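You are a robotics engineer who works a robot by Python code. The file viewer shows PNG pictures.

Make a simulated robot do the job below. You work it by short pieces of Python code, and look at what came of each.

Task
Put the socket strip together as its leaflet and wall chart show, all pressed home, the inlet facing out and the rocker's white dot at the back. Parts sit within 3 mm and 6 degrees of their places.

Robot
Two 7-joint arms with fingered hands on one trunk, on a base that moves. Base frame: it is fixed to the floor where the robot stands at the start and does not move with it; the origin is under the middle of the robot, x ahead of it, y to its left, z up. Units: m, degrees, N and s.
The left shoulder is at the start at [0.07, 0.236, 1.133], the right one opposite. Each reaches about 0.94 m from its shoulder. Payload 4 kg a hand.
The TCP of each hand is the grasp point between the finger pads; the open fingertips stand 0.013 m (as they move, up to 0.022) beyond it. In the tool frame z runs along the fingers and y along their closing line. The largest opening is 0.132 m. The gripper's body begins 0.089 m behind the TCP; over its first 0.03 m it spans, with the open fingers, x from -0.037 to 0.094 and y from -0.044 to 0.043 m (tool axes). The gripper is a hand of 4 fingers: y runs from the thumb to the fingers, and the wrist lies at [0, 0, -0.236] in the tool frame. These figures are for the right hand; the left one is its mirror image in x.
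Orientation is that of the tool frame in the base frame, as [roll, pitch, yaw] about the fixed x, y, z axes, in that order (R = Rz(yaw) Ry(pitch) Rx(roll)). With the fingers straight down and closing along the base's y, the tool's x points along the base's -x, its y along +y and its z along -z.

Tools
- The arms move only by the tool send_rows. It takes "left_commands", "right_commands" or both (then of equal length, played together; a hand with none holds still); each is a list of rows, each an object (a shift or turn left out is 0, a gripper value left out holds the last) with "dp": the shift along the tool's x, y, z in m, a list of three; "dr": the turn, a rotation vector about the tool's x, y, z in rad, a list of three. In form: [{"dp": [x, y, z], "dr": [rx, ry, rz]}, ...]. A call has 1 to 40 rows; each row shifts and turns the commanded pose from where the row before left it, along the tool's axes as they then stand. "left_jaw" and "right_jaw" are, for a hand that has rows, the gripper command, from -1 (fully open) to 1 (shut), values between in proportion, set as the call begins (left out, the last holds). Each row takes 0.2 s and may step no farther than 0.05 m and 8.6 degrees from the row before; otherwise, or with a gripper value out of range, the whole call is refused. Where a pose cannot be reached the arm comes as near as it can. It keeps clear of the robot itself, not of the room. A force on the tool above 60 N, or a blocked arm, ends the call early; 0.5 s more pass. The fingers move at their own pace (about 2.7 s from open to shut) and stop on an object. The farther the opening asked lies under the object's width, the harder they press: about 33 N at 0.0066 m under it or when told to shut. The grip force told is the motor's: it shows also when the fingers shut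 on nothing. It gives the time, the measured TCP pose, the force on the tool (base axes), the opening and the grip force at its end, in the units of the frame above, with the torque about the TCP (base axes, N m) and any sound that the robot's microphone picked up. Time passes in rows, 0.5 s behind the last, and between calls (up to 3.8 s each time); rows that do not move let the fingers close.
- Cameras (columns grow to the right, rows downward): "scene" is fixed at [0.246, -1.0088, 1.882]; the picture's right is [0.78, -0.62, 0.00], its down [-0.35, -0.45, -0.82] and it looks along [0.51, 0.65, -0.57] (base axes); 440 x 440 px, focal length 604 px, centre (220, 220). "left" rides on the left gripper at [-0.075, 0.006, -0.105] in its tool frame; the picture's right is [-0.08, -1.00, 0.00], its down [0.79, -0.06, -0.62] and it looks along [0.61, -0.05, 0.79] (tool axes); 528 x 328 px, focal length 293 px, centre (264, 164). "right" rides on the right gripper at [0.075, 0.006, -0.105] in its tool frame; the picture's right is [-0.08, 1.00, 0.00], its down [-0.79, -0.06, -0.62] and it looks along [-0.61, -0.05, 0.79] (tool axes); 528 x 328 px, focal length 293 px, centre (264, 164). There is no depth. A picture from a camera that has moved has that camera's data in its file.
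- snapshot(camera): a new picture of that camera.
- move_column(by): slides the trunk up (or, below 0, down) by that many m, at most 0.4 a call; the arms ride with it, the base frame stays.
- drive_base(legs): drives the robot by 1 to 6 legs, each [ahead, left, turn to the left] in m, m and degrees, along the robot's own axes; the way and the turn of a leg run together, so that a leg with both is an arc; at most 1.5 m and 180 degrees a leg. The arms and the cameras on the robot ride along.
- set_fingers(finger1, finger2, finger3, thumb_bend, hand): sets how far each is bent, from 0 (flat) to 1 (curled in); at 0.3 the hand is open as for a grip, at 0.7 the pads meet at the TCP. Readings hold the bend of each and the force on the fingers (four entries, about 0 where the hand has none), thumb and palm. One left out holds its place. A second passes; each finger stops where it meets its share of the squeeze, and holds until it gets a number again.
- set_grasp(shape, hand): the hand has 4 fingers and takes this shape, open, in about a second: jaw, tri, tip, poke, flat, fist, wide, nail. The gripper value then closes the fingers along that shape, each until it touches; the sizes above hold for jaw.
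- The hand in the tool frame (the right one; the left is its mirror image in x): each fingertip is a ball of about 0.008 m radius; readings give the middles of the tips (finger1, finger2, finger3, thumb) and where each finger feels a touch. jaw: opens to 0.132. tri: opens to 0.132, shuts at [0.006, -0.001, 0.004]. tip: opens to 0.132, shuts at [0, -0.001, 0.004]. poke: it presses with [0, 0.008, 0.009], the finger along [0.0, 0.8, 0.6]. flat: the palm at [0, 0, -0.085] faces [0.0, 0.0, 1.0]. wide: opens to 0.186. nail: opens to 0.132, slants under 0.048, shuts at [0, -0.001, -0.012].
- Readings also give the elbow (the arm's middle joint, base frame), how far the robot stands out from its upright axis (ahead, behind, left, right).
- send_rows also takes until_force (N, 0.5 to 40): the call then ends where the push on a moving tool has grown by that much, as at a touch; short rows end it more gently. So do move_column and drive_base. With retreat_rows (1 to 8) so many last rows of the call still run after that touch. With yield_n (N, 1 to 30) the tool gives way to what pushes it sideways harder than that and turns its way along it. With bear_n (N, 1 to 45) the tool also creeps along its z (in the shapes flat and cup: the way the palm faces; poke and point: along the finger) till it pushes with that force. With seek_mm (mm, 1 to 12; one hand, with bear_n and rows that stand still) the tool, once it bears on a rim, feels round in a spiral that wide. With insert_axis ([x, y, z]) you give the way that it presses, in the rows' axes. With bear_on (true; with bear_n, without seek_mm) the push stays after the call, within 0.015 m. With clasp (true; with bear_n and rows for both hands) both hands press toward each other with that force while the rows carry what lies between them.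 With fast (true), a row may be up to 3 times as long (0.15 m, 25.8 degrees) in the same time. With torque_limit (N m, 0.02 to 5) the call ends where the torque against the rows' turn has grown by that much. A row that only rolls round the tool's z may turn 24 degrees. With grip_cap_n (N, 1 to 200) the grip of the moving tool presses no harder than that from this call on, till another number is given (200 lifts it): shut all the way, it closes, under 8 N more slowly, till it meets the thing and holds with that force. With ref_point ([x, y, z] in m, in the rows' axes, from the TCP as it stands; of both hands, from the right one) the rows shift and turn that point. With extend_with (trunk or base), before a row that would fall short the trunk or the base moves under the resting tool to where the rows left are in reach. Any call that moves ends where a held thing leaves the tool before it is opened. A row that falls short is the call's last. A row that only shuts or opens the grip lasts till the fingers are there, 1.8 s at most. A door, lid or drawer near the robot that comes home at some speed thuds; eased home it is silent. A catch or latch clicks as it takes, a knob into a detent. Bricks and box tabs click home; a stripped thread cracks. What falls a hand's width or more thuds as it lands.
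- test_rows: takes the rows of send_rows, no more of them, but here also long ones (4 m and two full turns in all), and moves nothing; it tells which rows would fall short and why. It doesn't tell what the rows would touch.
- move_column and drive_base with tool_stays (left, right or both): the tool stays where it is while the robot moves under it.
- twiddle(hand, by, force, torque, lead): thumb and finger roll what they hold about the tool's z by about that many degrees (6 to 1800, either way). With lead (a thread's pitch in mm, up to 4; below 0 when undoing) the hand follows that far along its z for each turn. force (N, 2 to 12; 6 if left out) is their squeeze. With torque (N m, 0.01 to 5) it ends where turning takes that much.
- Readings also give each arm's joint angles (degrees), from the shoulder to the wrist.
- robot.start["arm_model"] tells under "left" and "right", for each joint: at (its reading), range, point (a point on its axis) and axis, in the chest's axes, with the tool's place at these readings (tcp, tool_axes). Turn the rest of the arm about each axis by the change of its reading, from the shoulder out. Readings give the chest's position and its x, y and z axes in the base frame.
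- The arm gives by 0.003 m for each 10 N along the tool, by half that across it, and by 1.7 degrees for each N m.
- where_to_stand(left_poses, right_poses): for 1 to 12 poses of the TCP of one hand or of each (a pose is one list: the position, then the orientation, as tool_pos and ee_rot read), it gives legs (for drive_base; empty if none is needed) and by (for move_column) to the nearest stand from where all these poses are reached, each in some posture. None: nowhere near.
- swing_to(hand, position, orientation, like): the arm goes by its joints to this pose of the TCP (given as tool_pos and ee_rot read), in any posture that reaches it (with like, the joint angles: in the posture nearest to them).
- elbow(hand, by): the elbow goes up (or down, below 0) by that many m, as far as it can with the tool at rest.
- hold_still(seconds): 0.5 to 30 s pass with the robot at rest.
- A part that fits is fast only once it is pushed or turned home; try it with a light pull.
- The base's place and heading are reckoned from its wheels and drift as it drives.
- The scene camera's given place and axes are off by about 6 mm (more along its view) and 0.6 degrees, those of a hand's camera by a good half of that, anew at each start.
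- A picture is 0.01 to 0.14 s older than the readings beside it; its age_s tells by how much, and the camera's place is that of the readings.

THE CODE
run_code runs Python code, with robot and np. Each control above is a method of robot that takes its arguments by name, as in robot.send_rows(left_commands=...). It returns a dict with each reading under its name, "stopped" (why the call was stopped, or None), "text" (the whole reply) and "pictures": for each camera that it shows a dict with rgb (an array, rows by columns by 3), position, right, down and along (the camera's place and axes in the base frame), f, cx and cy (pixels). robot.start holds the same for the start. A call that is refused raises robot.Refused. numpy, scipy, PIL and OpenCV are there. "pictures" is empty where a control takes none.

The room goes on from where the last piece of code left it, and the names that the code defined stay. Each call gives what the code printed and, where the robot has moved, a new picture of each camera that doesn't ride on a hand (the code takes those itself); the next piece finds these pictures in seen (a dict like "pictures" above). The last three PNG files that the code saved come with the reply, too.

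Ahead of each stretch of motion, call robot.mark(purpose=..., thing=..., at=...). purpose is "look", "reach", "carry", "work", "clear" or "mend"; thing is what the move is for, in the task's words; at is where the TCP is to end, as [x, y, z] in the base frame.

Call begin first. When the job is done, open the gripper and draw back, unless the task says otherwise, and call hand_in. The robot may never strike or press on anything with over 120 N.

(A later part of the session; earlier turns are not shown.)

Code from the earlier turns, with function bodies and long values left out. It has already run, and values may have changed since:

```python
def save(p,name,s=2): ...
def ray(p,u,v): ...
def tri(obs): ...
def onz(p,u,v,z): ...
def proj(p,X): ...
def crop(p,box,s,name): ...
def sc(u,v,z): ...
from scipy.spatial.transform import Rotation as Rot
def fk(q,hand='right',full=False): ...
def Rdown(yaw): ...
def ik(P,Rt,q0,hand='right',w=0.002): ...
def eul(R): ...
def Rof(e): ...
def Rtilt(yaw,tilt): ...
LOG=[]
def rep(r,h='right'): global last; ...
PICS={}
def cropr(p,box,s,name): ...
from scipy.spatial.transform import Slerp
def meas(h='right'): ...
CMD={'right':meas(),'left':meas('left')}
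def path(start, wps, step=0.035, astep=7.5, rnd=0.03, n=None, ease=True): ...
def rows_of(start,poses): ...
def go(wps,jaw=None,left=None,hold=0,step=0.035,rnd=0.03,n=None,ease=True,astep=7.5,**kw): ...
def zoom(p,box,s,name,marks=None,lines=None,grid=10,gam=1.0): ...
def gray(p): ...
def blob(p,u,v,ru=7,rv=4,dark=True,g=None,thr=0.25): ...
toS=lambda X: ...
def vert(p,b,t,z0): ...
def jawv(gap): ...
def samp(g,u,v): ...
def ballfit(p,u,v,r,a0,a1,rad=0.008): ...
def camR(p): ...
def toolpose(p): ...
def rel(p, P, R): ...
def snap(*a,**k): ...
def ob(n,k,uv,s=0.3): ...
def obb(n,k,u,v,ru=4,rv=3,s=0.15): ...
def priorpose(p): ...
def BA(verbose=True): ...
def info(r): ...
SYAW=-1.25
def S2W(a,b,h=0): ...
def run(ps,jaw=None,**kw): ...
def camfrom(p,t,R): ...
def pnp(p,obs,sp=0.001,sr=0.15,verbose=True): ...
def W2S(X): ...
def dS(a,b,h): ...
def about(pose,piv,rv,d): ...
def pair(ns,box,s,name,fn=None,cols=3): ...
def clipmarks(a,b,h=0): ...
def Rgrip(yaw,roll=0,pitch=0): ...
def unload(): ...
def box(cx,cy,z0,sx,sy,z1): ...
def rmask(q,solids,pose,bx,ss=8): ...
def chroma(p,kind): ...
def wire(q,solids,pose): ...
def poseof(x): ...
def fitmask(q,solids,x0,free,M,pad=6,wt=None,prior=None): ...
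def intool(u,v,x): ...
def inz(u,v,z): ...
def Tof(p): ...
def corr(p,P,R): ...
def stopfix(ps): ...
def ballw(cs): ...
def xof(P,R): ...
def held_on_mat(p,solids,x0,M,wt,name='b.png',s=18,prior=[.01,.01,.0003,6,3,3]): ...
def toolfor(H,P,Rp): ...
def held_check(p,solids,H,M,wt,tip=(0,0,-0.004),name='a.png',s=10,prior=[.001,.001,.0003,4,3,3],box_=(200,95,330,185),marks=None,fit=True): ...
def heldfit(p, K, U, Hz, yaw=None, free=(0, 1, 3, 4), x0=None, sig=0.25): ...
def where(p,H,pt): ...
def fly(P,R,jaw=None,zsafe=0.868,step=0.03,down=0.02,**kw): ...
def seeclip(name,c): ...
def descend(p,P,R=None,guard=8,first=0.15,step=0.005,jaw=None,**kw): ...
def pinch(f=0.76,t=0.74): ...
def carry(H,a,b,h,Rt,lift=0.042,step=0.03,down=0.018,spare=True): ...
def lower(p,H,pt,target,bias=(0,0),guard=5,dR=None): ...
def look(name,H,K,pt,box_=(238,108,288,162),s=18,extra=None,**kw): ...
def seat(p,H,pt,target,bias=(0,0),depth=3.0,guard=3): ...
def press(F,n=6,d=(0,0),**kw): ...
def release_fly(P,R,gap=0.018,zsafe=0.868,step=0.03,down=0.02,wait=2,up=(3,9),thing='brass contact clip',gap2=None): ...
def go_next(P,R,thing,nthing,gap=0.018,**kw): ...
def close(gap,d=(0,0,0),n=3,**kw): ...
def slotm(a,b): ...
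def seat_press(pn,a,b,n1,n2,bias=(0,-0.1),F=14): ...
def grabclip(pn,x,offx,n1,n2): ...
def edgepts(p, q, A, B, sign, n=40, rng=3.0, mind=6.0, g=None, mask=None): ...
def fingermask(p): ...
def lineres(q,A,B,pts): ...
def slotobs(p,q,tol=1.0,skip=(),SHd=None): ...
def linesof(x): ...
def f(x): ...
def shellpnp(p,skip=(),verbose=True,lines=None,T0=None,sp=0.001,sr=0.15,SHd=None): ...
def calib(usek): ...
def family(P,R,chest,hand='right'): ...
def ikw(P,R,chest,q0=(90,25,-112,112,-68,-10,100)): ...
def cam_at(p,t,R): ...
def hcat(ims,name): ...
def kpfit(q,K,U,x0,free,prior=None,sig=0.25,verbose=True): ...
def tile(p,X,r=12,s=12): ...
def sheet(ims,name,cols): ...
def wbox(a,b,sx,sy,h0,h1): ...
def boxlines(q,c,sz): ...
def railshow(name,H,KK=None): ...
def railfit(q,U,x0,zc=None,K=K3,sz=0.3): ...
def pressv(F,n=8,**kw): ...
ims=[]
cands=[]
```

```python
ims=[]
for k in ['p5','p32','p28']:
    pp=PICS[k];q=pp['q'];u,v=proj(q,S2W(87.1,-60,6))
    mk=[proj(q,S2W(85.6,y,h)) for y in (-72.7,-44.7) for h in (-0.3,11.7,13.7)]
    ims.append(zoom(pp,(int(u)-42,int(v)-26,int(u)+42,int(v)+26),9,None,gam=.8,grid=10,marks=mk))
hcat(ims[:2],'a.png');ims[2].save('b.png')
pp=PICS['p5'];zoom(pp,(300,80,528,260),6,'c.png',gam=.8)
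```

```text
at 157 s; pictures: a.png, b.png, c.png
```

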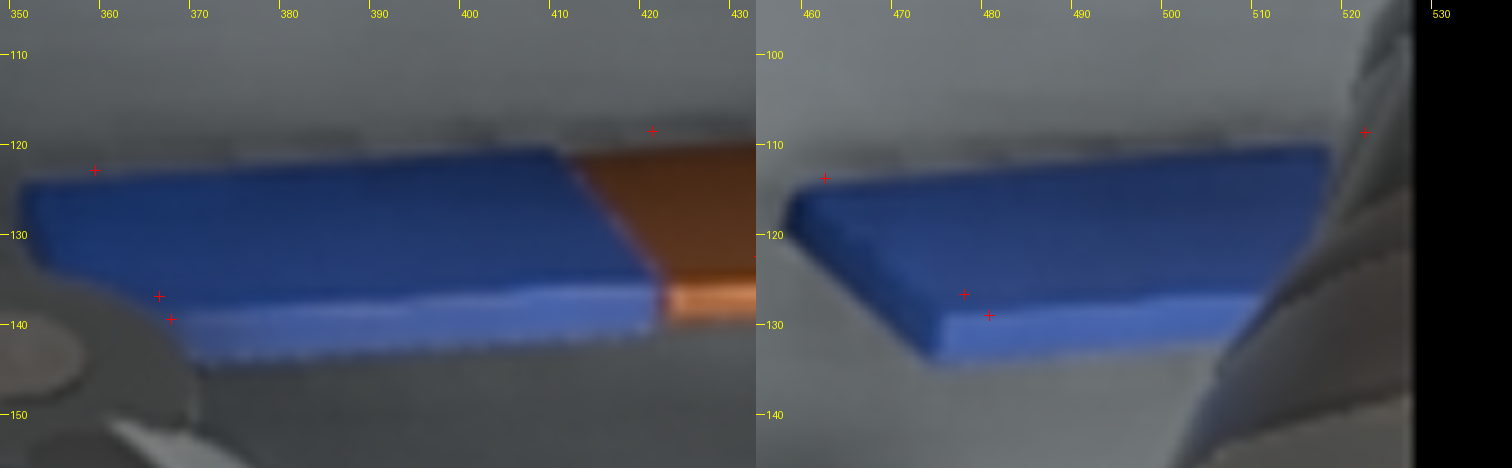

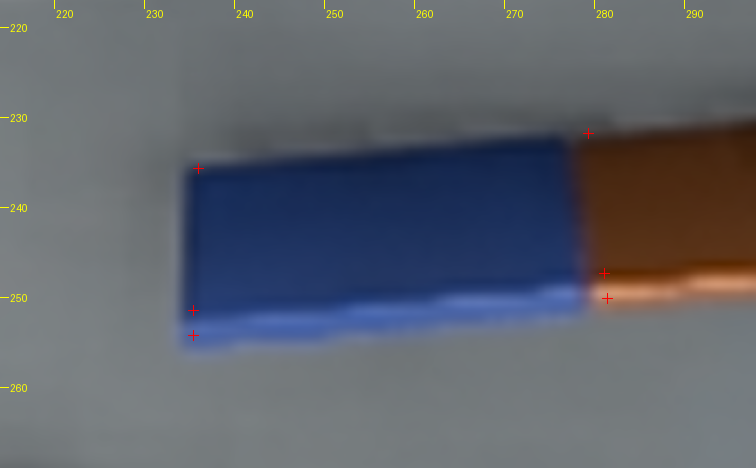

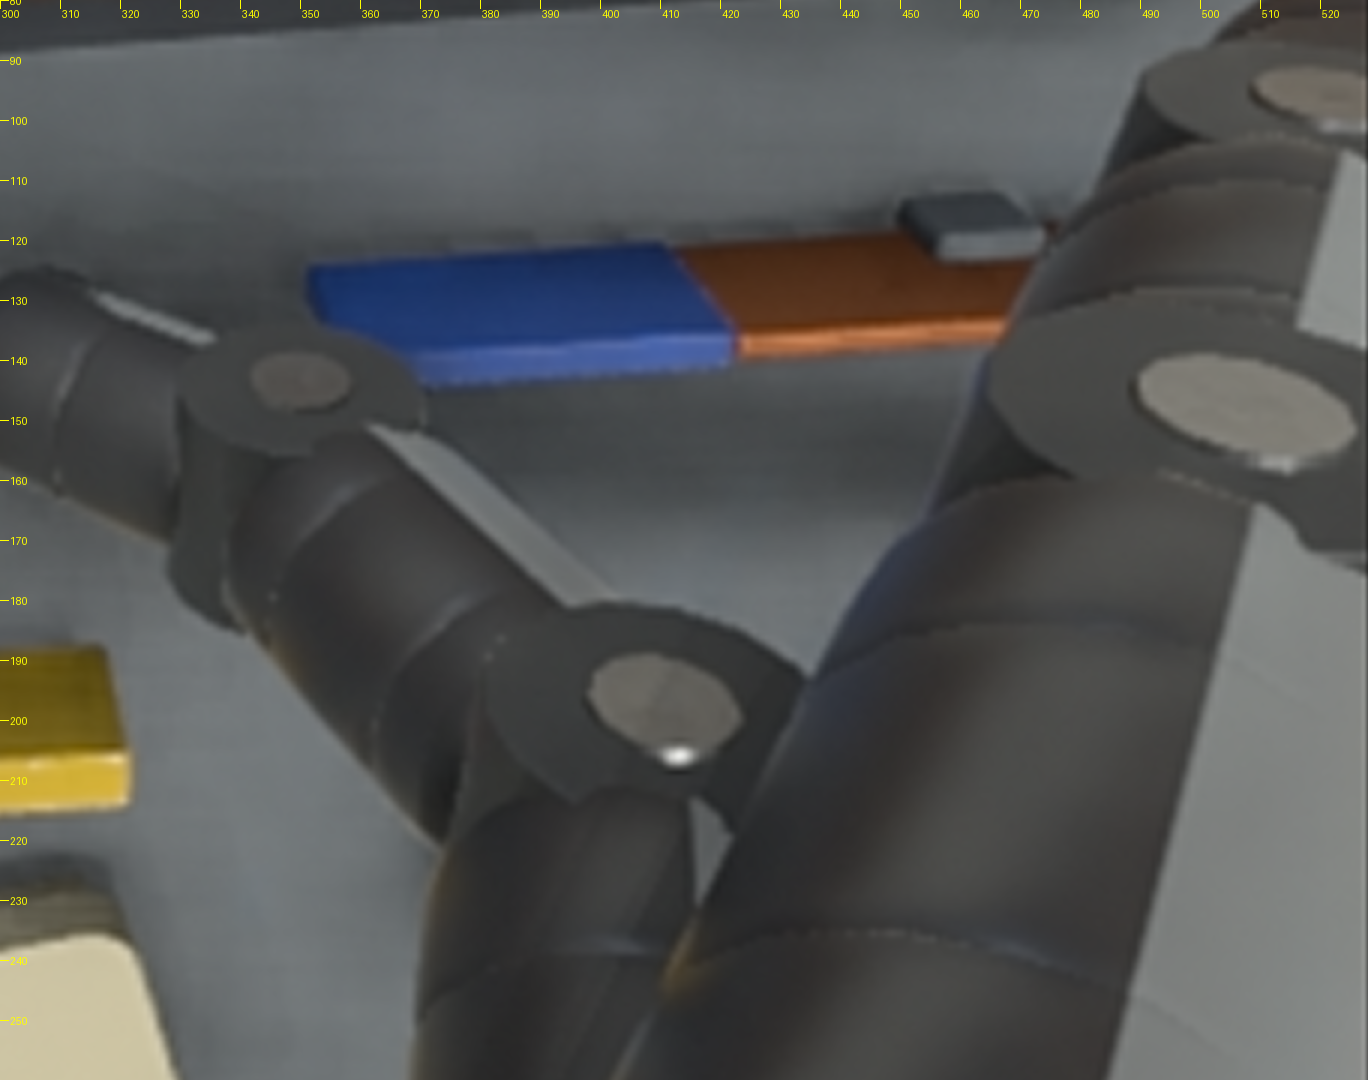

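```python
for l in LOG:
    if any(a<=l['time_s']<=b for a,b in [(33,44),(56,63),(73,80),(90,96),(106,112),(123,129),(146,158)]):
        print(l['time_s'],(W2S(np.array(l['right_tool_pos']))).round(1),l['right_contact_force'],l.get('right_mean_force'),(l['stopped'] or '')[:20],[x for x in l['text'].split('\n') if 'heard' in x])
print(last['text'])
```

```text
34.7 [ -9.5 -48.7  16.7] [-2.1, 0.1, 0.6] None stopped in row 8 (ri []
36.1 [-10.4 -47.7  15.4] [-5.0, -1.2, 12.7] None  []
37.5 [ -8.4 -49.2  15.5] [-1.5, 2.5, 2.2] None  []
38.5 [ -8.4 -49.6  15.6] [-2.6, 2.8, 1.7] None  []
40.8 [-11.  -52.   28.4] [0.4, -0.3, 0.9] None  []
42.9 [ -9.3 -49.1  24.9] [-0.5, 0.4, 20.2] None  ['heard: snap']
56.9 [ 13.5 -49.4  19.1] [0.3, -0.7, 2.0] None stopped in row 8 (ri []
58.2 [ 11.2 -50.2  18.9] [-0.2, 0.7, 1.7] None  []
59.9 [ 11.4 -50.8  18. ] [0.8, 2.2, 3.8] None  []
61.1 [ 11.  -50.5  17.2] [1.1, 1.7, 6.7] None  []
62.3 [ 11.6 -51.3  13.7] [0.6, 0.0, 13.0] None  ['heard: snap']
73.9 [-10.   -1.6  40.9] [0.7, 0.3, 0.7] None  []
75.5 [-10.9   0.2  20.3] [-1.2, 0.4, 0.6] None  []
77.3 [-10.4  -1.9  20.2] [-0.4, 0.9, 0.4] None stopped in row 6 (ri []
79.0 [-9.9 -0.8 14.8] [-1.5, 0.1, 13.3] None  ['heard: snap']
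91.4 [10.2 -1.6 22.7] [-0.4, -0.1, 0.0] None  []
93.3 [10.5 -0.4 20.7] [0.4, -1.0, 0.8] None stopped in row 5 (ri []
95.0 [10.5 -1.2 13.3] [0.7, -1.9, 13.7] None  ['heard: snap']
106.8 [-8.6 51.4 39.4] [0.0, 0.0, -0.5] None  []
107.7 [-8.6 51.5 39.5] [0.1, 0.1, 0.7] None  []
109.3 [-12.4  50.4  18.8] [0.4, 0.5, 1.3] None  []
110.0 [-10.2  49.3  19.6] [-0.3, -1.2, 3.8] None  []
111.5 [-10.4  50.2  14. ] [-1.2, -1.8, 12.6] None  ['heard: snap']
123.6 [11.2 49.2 39.3] [-0.2, -0.9, 0.2] None  []
124.5 [10.8 49.7 39.6] [0.6, -0.1, 0.3] None  []
126.1 [ 9.8 50.8 20.6] [0.6, 0.1, 0.8] None  []
126.7 [ 9.2 49.6 19.2] [1.1, 0.5, 3.5] None  []
128.5 [ 9.5 50.4 13.1] [-0.1, -1.1, 14.7] None  ['heard: snap']
146.5 [-17.7 -24.7  31. ] [0.0, -0.6, -0.4] None  []
147.5 [-15.5 -25.3  25.5] [0.3, 0.5, 0.4] None  []
149.7 [-16.9 -24.1  20.8] [0.0, 1.1, 0.2] None stopped in row 8 (ri []
151.2 [-16.2 -26.3  19.1] [0.9, -2.7, 15.3] None  []
152.6 [-17.2 -24.5  28.4] [-0.9, -0.1, 0.0] None  []
153.8 [-27.  -11.1  31.5] [-0.2, 0.9, -0.6] None  []
154.9 [-18. -13.  28.] [-0.2, -0.1, 1.5] None  []
157.2 [-17.7 -13.1  22.7] [0.7, -1.0, 21.6] None  []
time_s: 157.2
left_tool_pos: [0.7302, 0.3625, 1.342]
left_ee_rot: [180.0, -0.1, -179.5]
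left_contact_force: [1.4, 0.3, 0.0]
left_mean force: [0.11, -0.02, 0.08]
left_ft_torque: [0.0, 0.02, -0.04]
left_finger_gap: 0.1316
left_grip_force: 0.1
left_shape: jaw
left_bend: [0.3, 0.3, 0.3, 0.3]
left_finger forces: [0.1, 0.0, 0.0, 0.0, 0.0, 0.0]
left_fingertips: [[-0.0237, 0.0742, 0.0044], [-0.0002, 0.0738, 0.0047], [0.0231, 0.0741, 0.0052], [-0.0001, -0.076, 0.0036]]
left_joint angles: [167.1, 47.7, -125.2, 129.8, -83.6, 53.0, -110.9]
left_elbow: [0.5252, 0.5807, 1.6214]
right_tool_pos: [0.7697, -0.0029, 0.8335]
right_ee_rot: [171.2, 2.2, -91.0]
right_contact_force: [0.7, -1.0, 21.6]
right_mean force: [-0.93, -0.91, 16.88]
right_ft_torque: [-0.06, 0.06, 0.02]
right_finger_gap: 0.0001
right_grip_force: 19.9
right_shape: jaw
right_bend: [0.77, 0.66, 0.76, 0.73]
right_finger forces: [4.7, 0.0, 3.6, 0.0, 16.7, 0.0]
right_fingertips: [[0.0235, -0.0071, -0.0008], [0.0008, 0.0129, 0.0066], [-0.023, -0.0056, 0.0], [-0.0006, 0.0028, -0.0012]]
right_touch: [[0.0274, -0.0029, 0.0063], -, [-0.0229, -0.0037, 0.0074], [0.0007, 0.0038, 0.0061]]
right_joint angles: [79.6, 24.2, -122.0, 101.0, -55.6, -6.7, -14.2]
right_elbow: [0.7805, -0.2442, 1.3031]
right joints allow a turn about the tool's z of: [200.0, -170.0]
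trunk travel left (down, up): [-0.857, 0.083]
robot x, y, heading: [0.384, 0.1053, 0.3]
stands out: [0.499, 0.288, 0.556, 0.43]
chest position: [0.389, 0.1073, 1.3782]
chest axes: [[1.0, 0.0066, -0.0014], [-0.0066, 1.0, -0.0008], [0.0014, 0.0008, 1.0]]
at 157 s; pictures: none, as the robot has not moved
```

```python
r=pressv(34,7,d=(1.0,0))
p=snap('p74',show=False);q=shellpnp(p);t,R=p['T'];print('thumb',W2S(t+R@np.array(last['right_fingertips'][3])),'tool',W2S(t))
def railchk(ks,sx=-1):
    ims=[]
    for k in ks:
        pp=PICS[k]
        for y in (-46,70.1):
            mk=[proj(pp['q'],S2W(sx*15.3,y,h)) for h in (12,14)];u,v=mk[0]
            ims.append(zoom(pp,(int(u)-14,int(v)-14,int(u)+14,int(v)+14),14,None,gam=.8,grid=5,marks=mk))
    hcat(ims,'b.png')
zoom(p,(140,0,400,300),3.5,'a.png',gam=.8);railchk(['p73','p74'])
```

```text
t 159.1 stop: None | pos [0.7708, -0.0009, 0.8333] [170.9, 2.0, -91.1] F [-1.7, -2.4, 35.6] T [-0.32, 0.18, -0.03] gap 0.0001 grip 20.3
   meas-cmd mm [0.7 2.6 6.3] deg [-0.39 -0.16  0.1 ]
right_mean force: [-2.86, -2.67, 33.74]
right_finger forces: [13.0, 25.1, 1.9, 0.0, 0.0, 0.1]
right_fingertips: [[0.0228, -0.0074, -0.0014], [0.0008, 0.0129, 0.0066], [-0.0232, -0.0058, -0.0004], [-0.0001, 0.0044, -0.0015]]
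right_touch: [[0.027, -0.0025, 0.005], [-0.0007, 0.0106, 0.0095], [-0.0238, -0.0056, 0.0063], -]
right_joint angles: [79.5, 23.8, -121.9, 100.2, -55.9, -6.2, -14.3]
loc: slots [] edges {'backOut': 18, 'backIn': 17, 'matTop': 11, 'endOutL': 8, 'endInL': 8} med res 0.25 corr [ 1.56 -0.1  -1.92 -0.05  0.07  0.11]
thumb [-19.4835 -11.5642  22.6991] tool [-15.3772 -11.5678  20.5176]
at 159 s; pictures: scene, a.png, b.png
```

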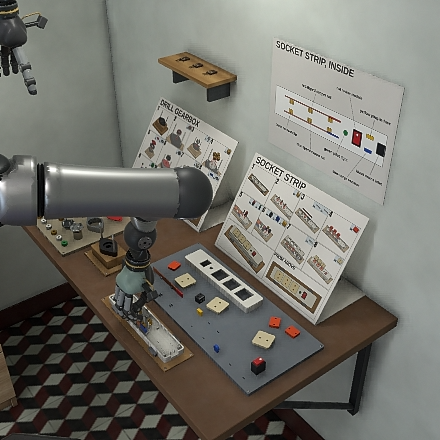

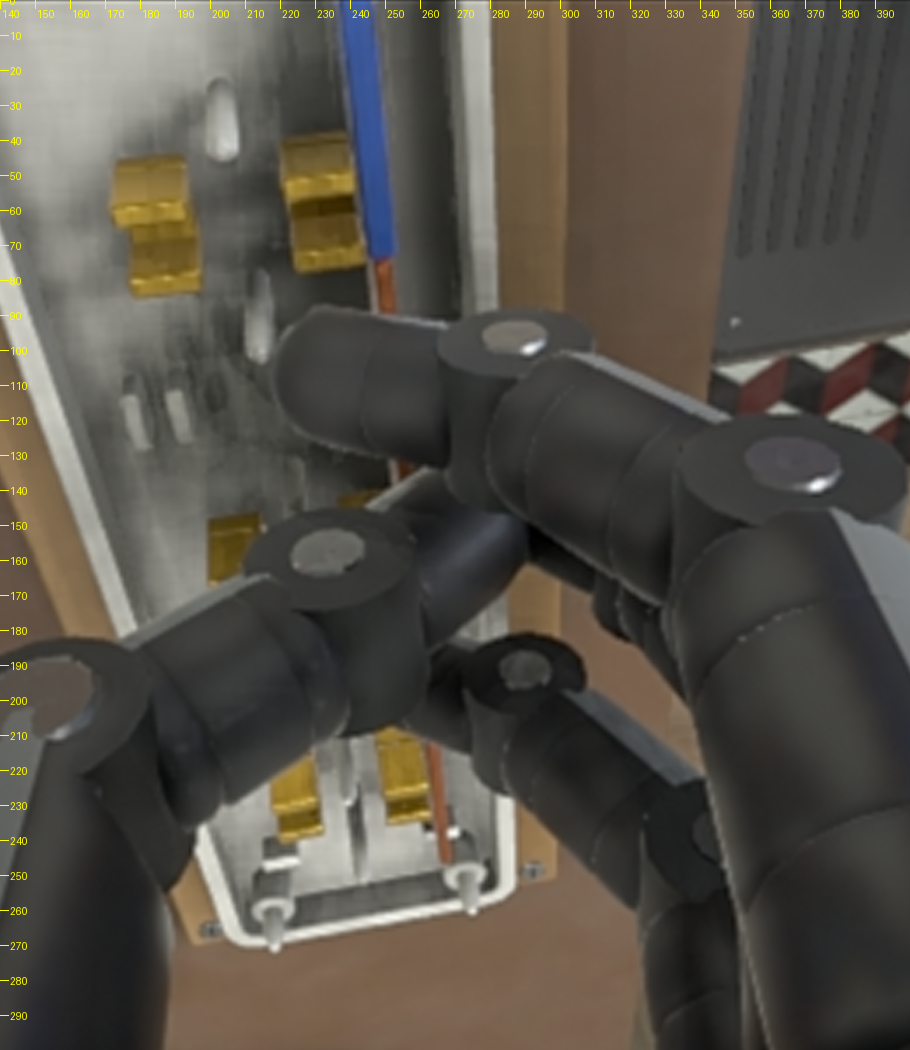

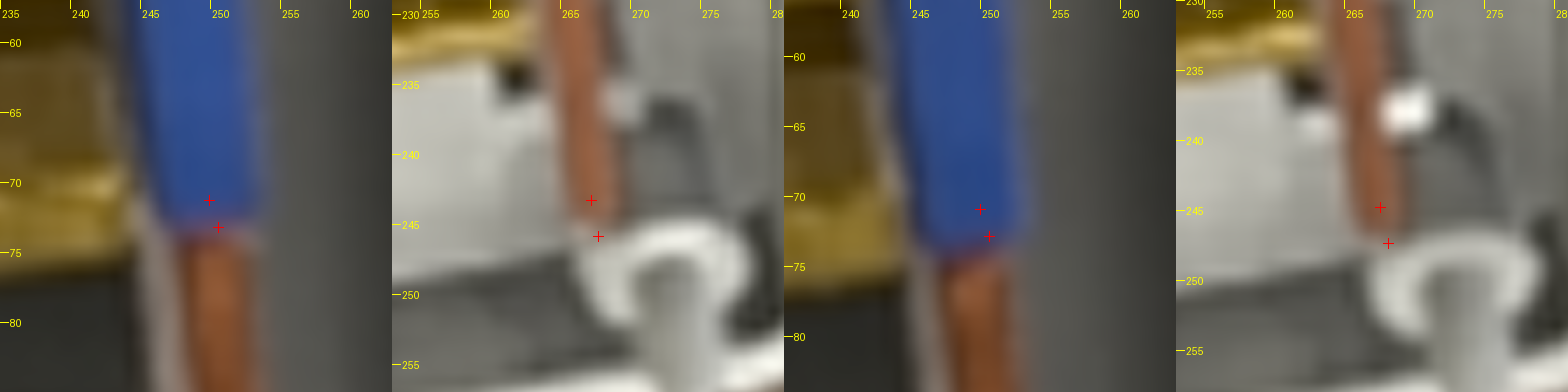

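```python
P0,R0_=CMD['right'];m=meas()[0];Pu=np.array([P0[0],P0[1],m[2]])
robot.mark(purpose='clear',thing='blue-tipped rail',at=[float(v) for v in Pu+[0,0,0.014]])
r=run([(Pu+[0,0,-0.003],R0_),(Pu+[0,0,0.003],R0_),(Pu+[0,0,0.010],R0_),(Pu+[0,0,0.014],R0_)]);info(r)
p=snap('p75',show=False);q=shellpnp(p);t,R=p['T'];print('tool',W2S(t))
zoom(p,(140,0,400,300),3.5,'a.png',gam=.8);railchk(['p74','p75'])
print([(k,v['rgb'].shape,np.round(v['position'],2).tolist()) for k,v in list(PICS.items())[:12]])
import os;print(sorted(os.listdir('.'))[:80])
```

```text
t 160.4 stop: None | pos [0.7691, -0.0016, 0.8438] [170.9, 2.1, -91.1] F [0.8, 0.5, 0.0] T [0.03, 0.0, -0.03] gap 0.0001 grip 19.7
   meas-cmd mm [-1.   1.9 -3.5] deg [-0.29 -0.16  0.1 ]
right_finger forces: [0.1, 0.0, 0.1, 0.1, 0.1, 0.0]
right_fingertips: [[0.0243, -0.0004, 0.0037], [0.0004, 0.0102, 0.0081], [-0.0229, 0.0, 0.003], [-0.0002, 0.001, 0.0004]]
right_joint angles: [80.6, 24.9, -121.1, 102.9, -57.2, -6.5, -12.9]
loc: slots [] edges {'backOut': 19, 'backIn': 16, 'matTop': 13, 'endOutL': 8, 'endInL': 8} med res 0.21 corr [ 0.88 -0.39 -0.56 -0.07  0.03  0.07]
tool [-16.8596 -12.6423  32.7147]
[('p0', (328, 528, 3), [0.46, -0.18, 1.14]), ('p1', (328, 528, 3), [0.85, -0.07, 1.14]), ('p2', (328, 528, 3), [0.78, -0.07, 1.08]), ('p3', (328, 528, 3), [0.71, -0.03, 1.02]), ('p3b', (328, 528, 3), [0.71, -0.03, 1.02]), ('p4', (328, 528, 3), [0.8, -0.11, 0.96]), ('p5', (328, 528, 3), [0.8, -0.1, 0.93]), ('p6', (328, 528, 3), [0.8, -0.1, 0.93]), ('p7', (328, 528, 3), [0.8, -0.1, 0.93]), ('p8', (328, 528, 3), [0.8, -0.1, 0.93]), ('p9', (328, 528, 3), [0.7, -0.03, 0.96]), ('p10', (328, 528, 3), [0.7, -0.03, 0.94])]
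['.link', '.mark', '.new', '.shown', 'a.png', 'b.png', 'c.png', 'left.png', 'now.json', 'p0.png', 'p1.png', 'p18.png', 'p2.png', 'p3.png', 'p30.png', 'p38.png', 'p3b.png', 'p4.png', 'p46.png', 'p5.png', 'p52.png', 'p58.png', 'p59.png', 'p60.png', 'p61.png', 'p62.png', 'p9.png', 'pics', 'printed.txt', 'right.png', 'scene.png']
at 161 s; pictures: scene, a.png, b.png
```

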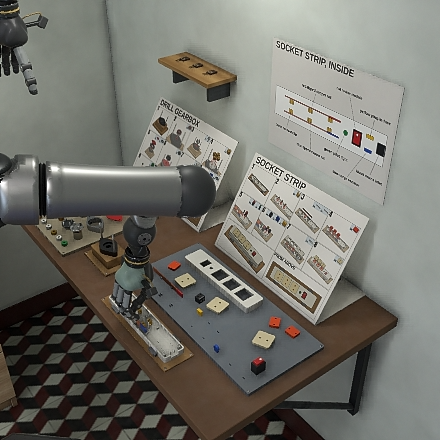

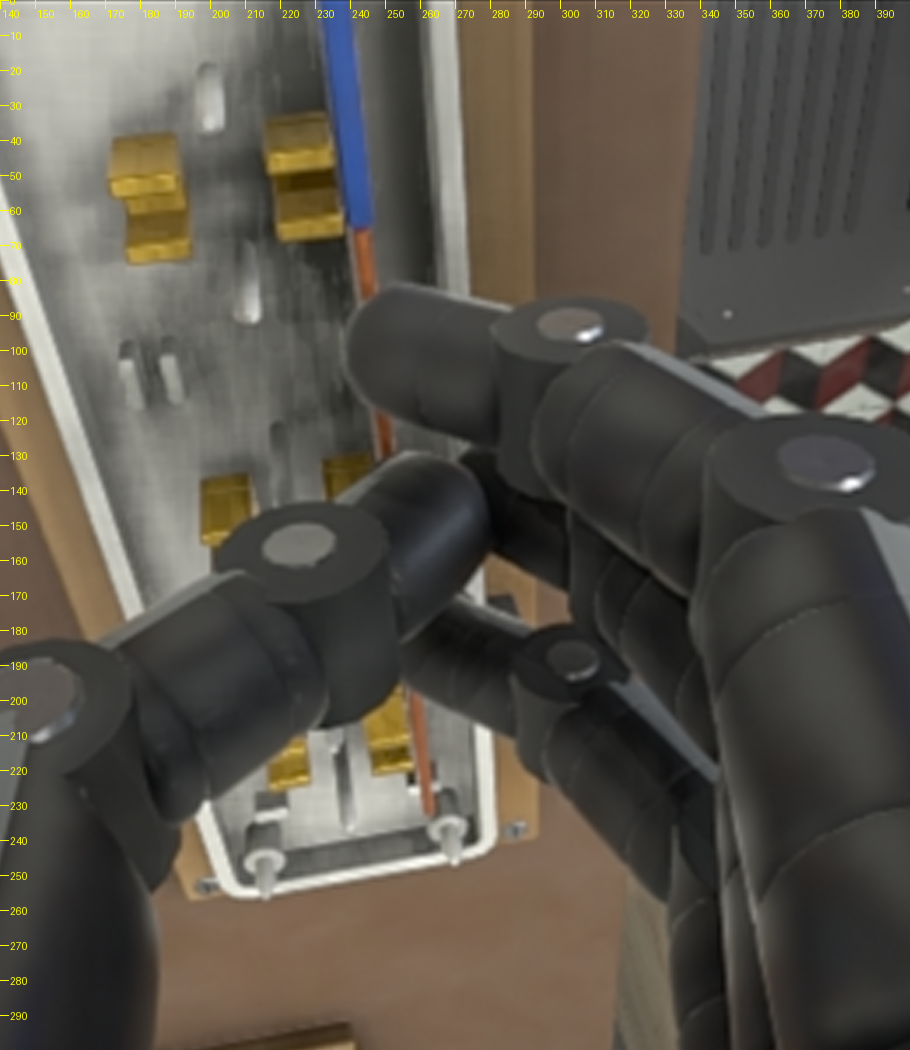

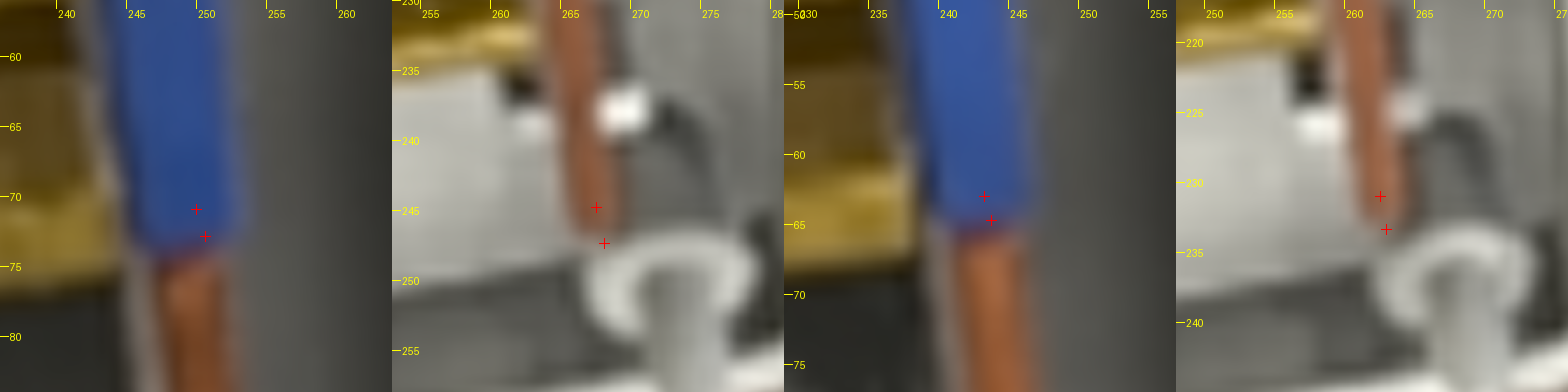

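```python
zoom(PICS['p1'],(0,0,528,328),2.5,'a.png',grid=0)
zoom(PICS['p0'],(0,0,528,328),2.5,'b.png',grid=0)
acc=np.mean([robot.snapshot(camera='scene')['pictures']['scene']['rgb'].astype(np.float32) for i in range(12)],0)
sc={'f32':acc,'rgb':acc.astype(np.uint8)}
hcat([zoom(sc,(265,30,410,200),6,None,grid=0),zoom(sc,(215,150,375,320),6,None,grid=0)],'c.png')
```

```text
at 163 s; pictures: a.png, b.png, c.png
```

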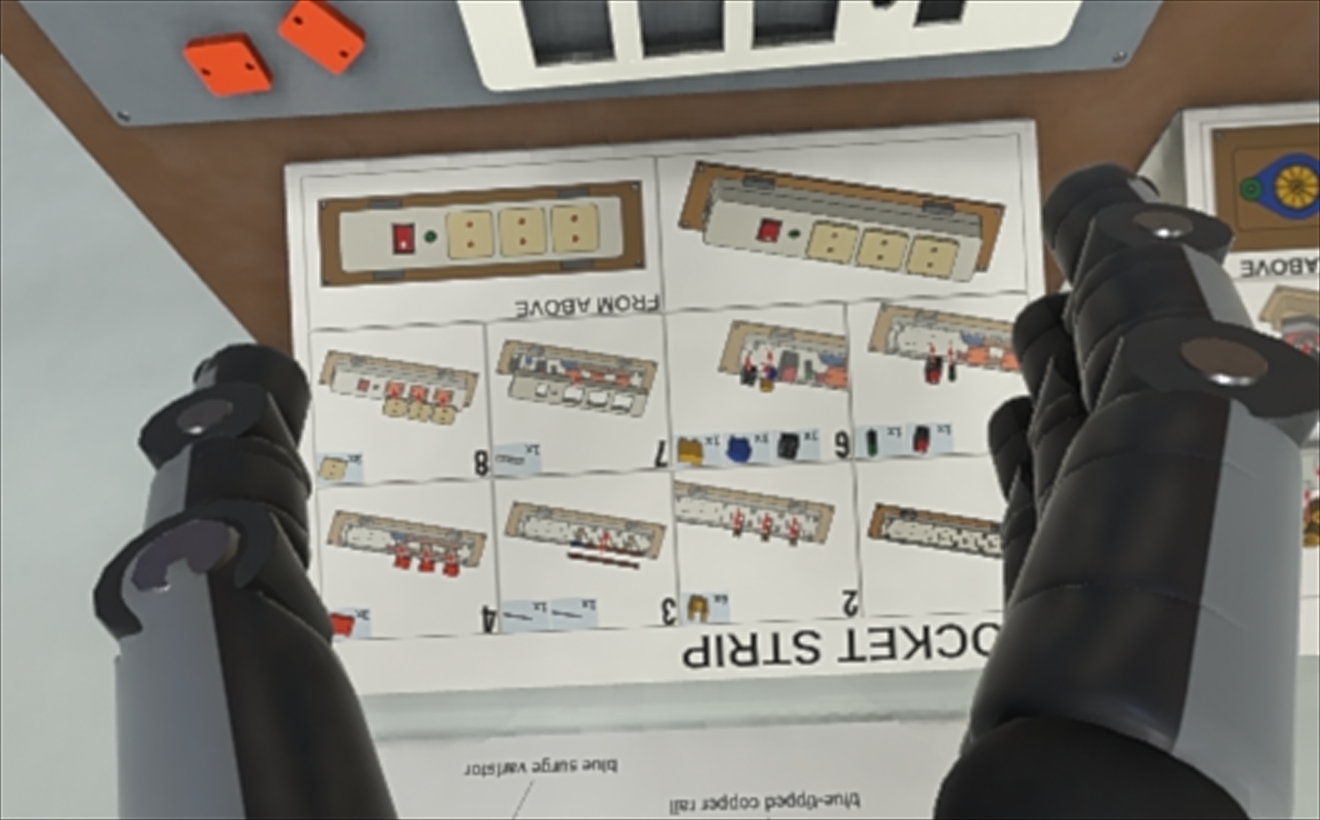

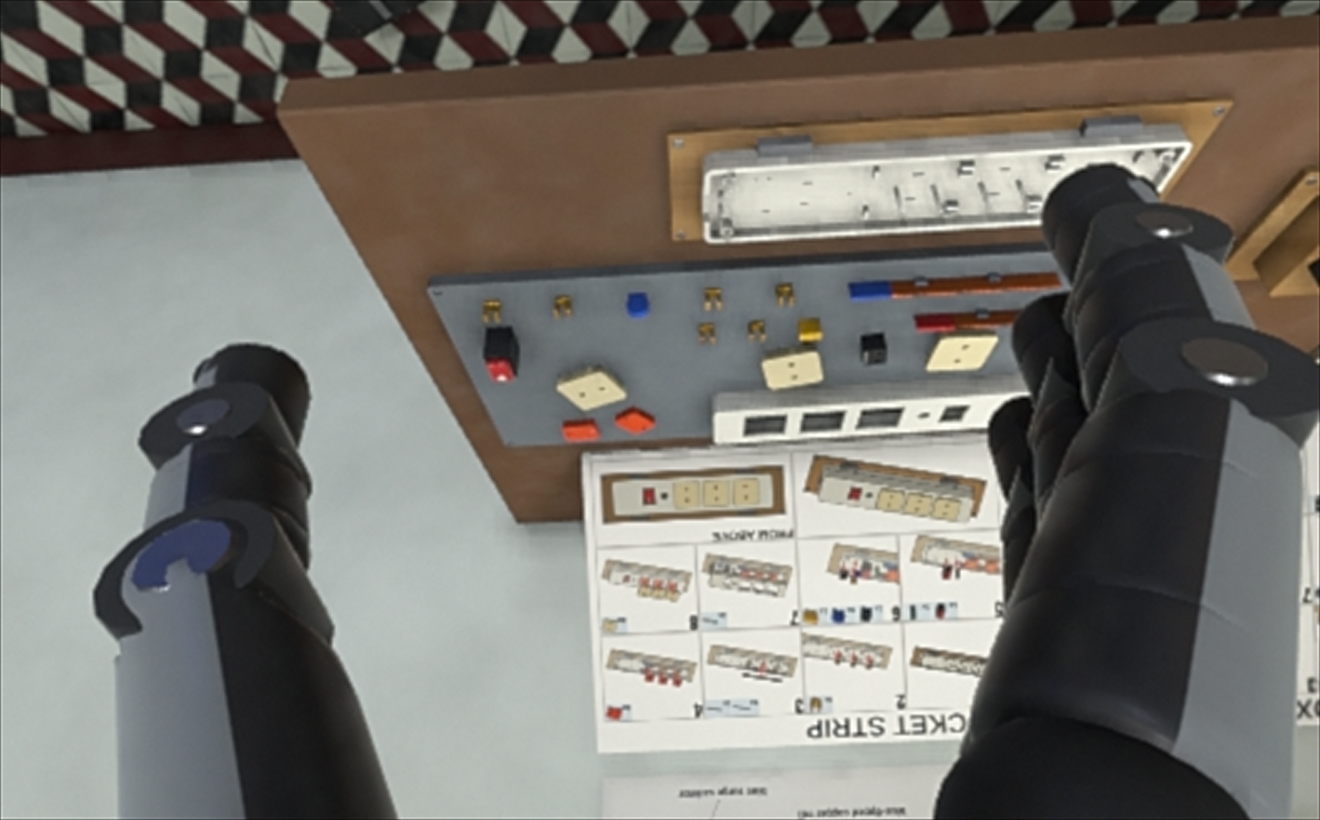

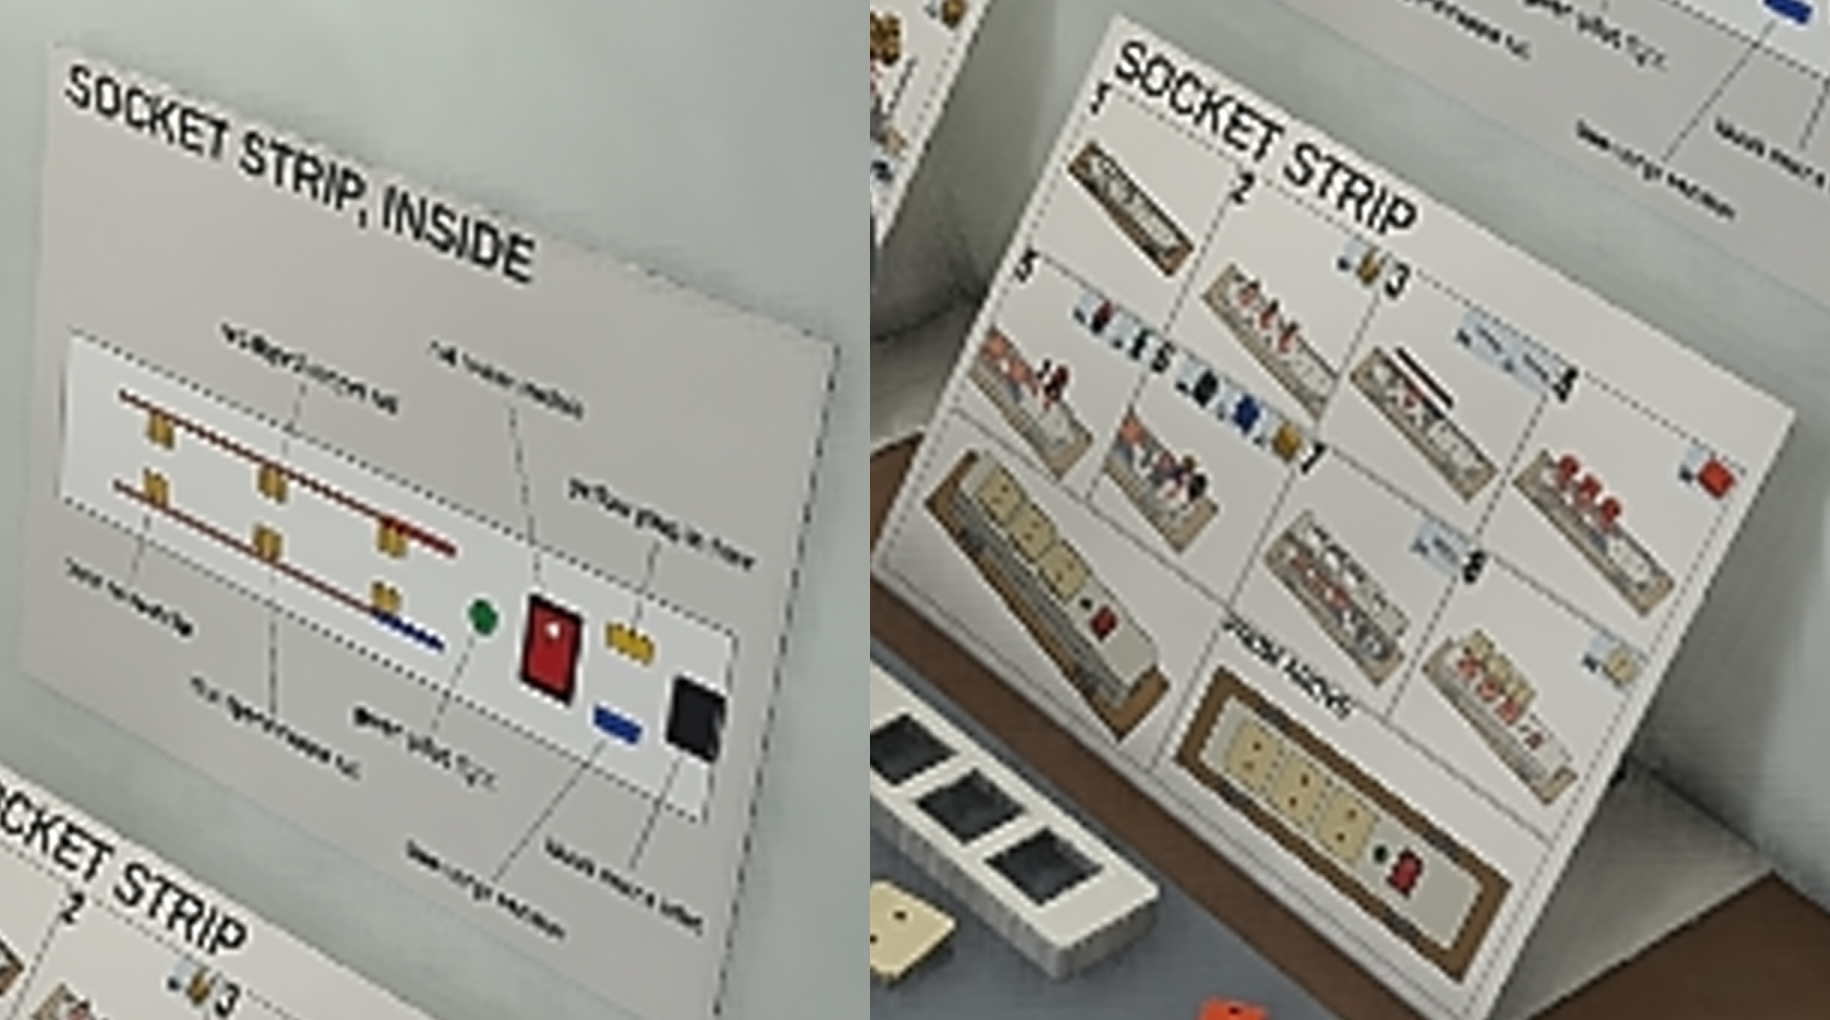

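```python
Rt=Rgrip(SYAW,2,0);Pt=S2W(-15.5,0,42)
robot.mark(purpose='work',thing='blue-tipped rail',at=[float(v) for v in S2W(-15.5,0,30)])
P0,R0_=CMD['right']
Rm=Slerp([0,1],Rot.from_matrix([R0_,Rt]))(0.25).as_matrix()
ps=path(CMD['right'],[(S2W(-16,-9,50),Rm),(Pt+[0,0,0.003],Rt)],astep=7.5,rnd=0.03)
r=run(ps+[ps[-1]],jaw=jawv(0.033),grip_cap_n=200);info(r)
p=snap('p76',show=False);q=shellpnp(p);t,R=p['T'];print('tool',W2S(t),[W2S(t+R@np.array(f)).round(1) for f in last['right_fingertips']])
L=[[proj(q,S2W(-16.7,y,h)) for y in(-74,70)] for h in (0,12)]
zoom(p,(60,0,480,260),3.5,'a.png',gam=.8)
u,v=proj(q,S2W(-16.7,-46,6));u2,v2=proj(q,S2W(-16.7,45,6))
mk=[proj(q,S2W(-16.7,y,h)) for y in(-60,-38,36,60) for h in (0,2,12,14)]
hcat([zoom(p,(int(u)-45,int(v)-30,int(u)+45,int(v)+35),9,None,gam=.6,marks=mk),zoom(p,(int(u2)-45,int(v2)-30,int(u2)+45,int(v2)+35),9,None,gam=.6,marks=mk)],'b.png')
```

```text
t 165.9 stop: None | pos [0.7718, 0.01, 0.8522] [178.2, 0.4, 178.8] F [-0.1, 0.1, -0.5] T [0.0, 0.0, 0.0] gap 0.0323 grip 0.0
   meas-cmd mm [-0.3 -0.2 -3.6] deg [-0.21 -0.4   0.05]
right_finger forces: [0.0, 0.0, 0.0, 0.0, 0.0, 0.1]
right_fingertips: [[0.0224, 0.0237, 0.0056], [-0.0004, 0.0241, 0.0041], [-0.0228, 0.0237, 0.0049], [-0.0006, -0.0254, 0.0035]]
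right_joint angles: [71.7, 28.0, -109.0, 108.4, -66.2, -24.0, 79.1]
loc: slots ['varB', 'rkF', 'rkB', 'fuA', 'fuB', 'plF', 'plB'] edges {'backOut': 22, 'backIn': 22, 'frontIn': 30, 'frontBot': 25, 'matTop': 15, 'endOutL': 3} med res 0.25 corr [ 0.45  0.23 -0.7   0.07 -0.02  0.26]
tool [-15.6842   0.5428  41.0168] [array([-38.2,  24.3,  36. ]), array([-15.4,  24.8,  37.7]), array([ 7. , 24.5, 37.1]), array([-14.9, -24.7,  36.7])]
at 166 s; pictures: scene, a.png, b.png
```

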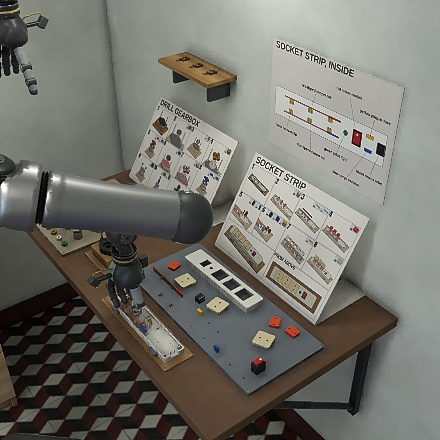

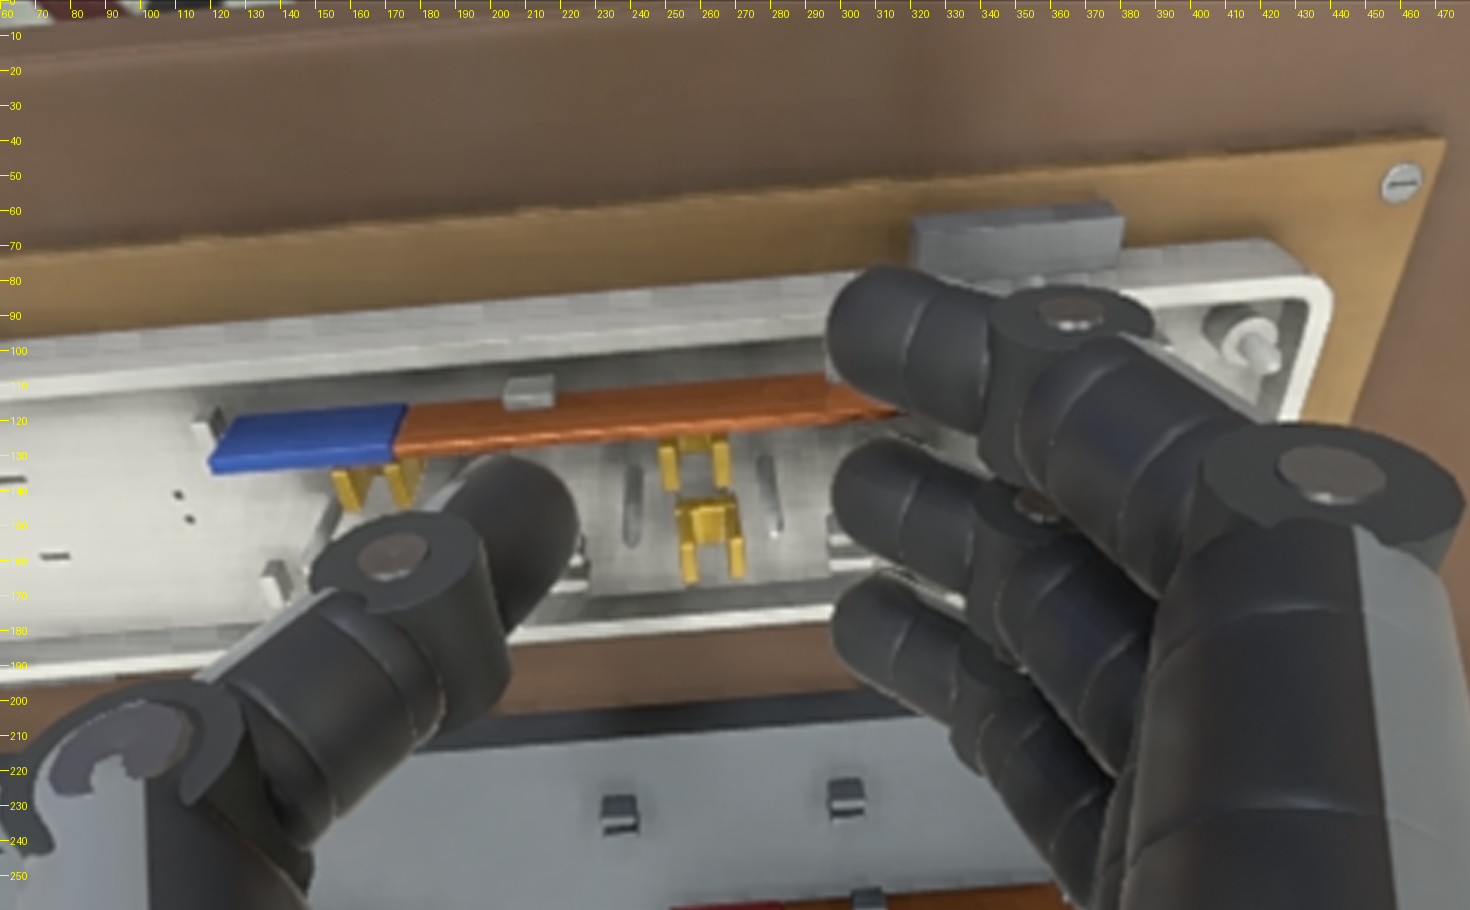

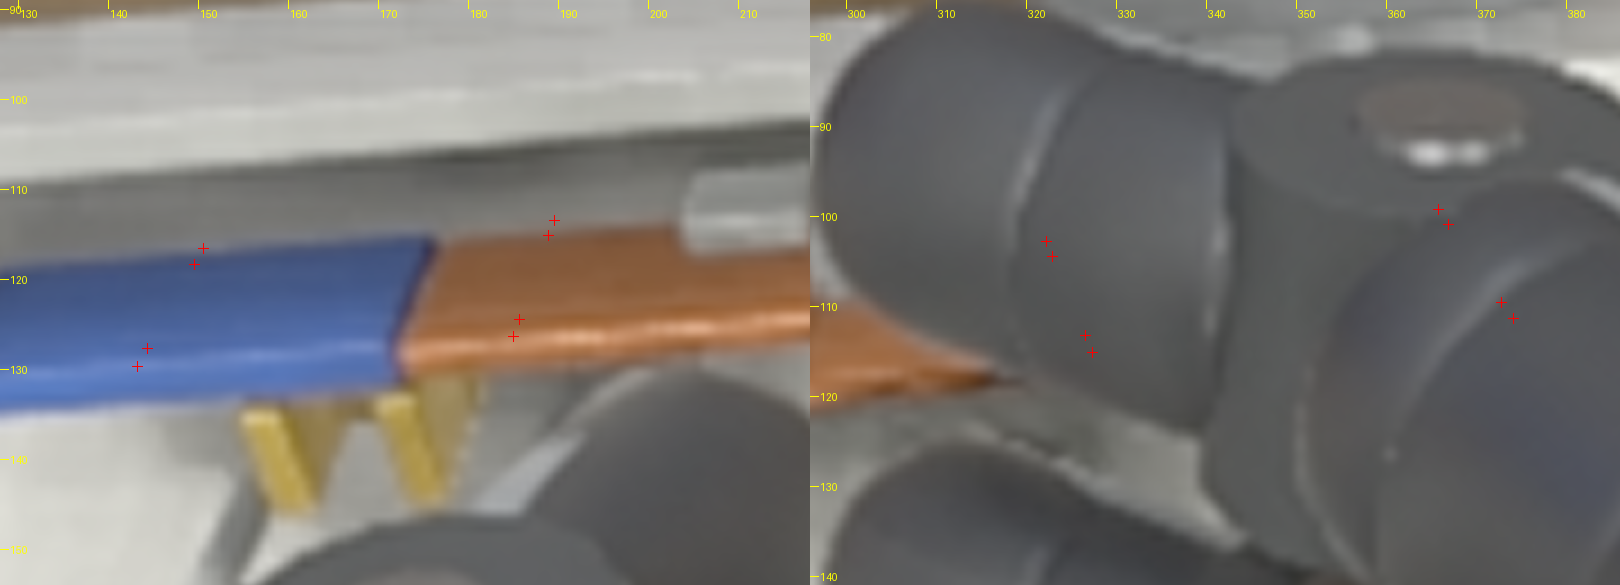

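```python
r=descend(p,S2W(-15.3,0.5,28.5),Rgrip(SYAW,-0.6,0),guard=4)
p=snap('p77',show=False);q=shellpnp(p);t,R=p['T'];print('tool',W2S(t),[W2S(t+R@np.array(f)).round(1) for f in last['right_fingertips']])
zoom(p,(100,40,420,220),4.5,'a.png',gam=.8,marks=[proj(q,S2W(-15.3,y,13.5)) for y in(-25,25)])
```

```text
t 167.0 stop: None | pos [0.7726, 0.0109, 0.8408] [-179.7, 0.0, 178.3] F [0.0, 0.1, -0.2] T [0.01, -0.01, 0.03] gap 0.0326 grip 0.1
   meas-cmd mm [ 0.1  0.8 -2.5] deg [ 0.14 -0.45 -0.07]
right_finger forces: [0.0, 0.6, 0.0, 0.0, 0.1, 0.0]
right_fingertips: [[0.0224, 0.0237, 0.0056], [-0.0004, 0.0241, 0.0041], [-0.0228, 0.0237, 0.0049], [-0.0006, -0.0254, 0.0035]]
right_touch: [-, [0.0002, 0.0237, 0.015], -, -]
right_joint angles: [70.8, 25.6, -109.6, 105.4, -67.4, -24.1, 80.1]
loc: slots ['varB', 'rkF', 'rkB', 'fuA', 'fuB', 'plF', 'plB'] edges {'backOut': 21, 'backIn': 18, 'frontIn': 29, 'frontBot': 24, 'matTop': 19, 'endOutL': 3} med res 0.26 corr [ 0.1  -0.58 -0.49  0.1  -0.1  -0.01]
tool [-15.0844   0.3796  29.5105] [array([-37.3,  24.2,  23.8]), array([-14.5,  24.5,  25.3]), array([ 7.9, 23.9, 24.5]), array([-14.6, -25. ,  26.1])]
at 167 s; pictures: scene, a.png
```

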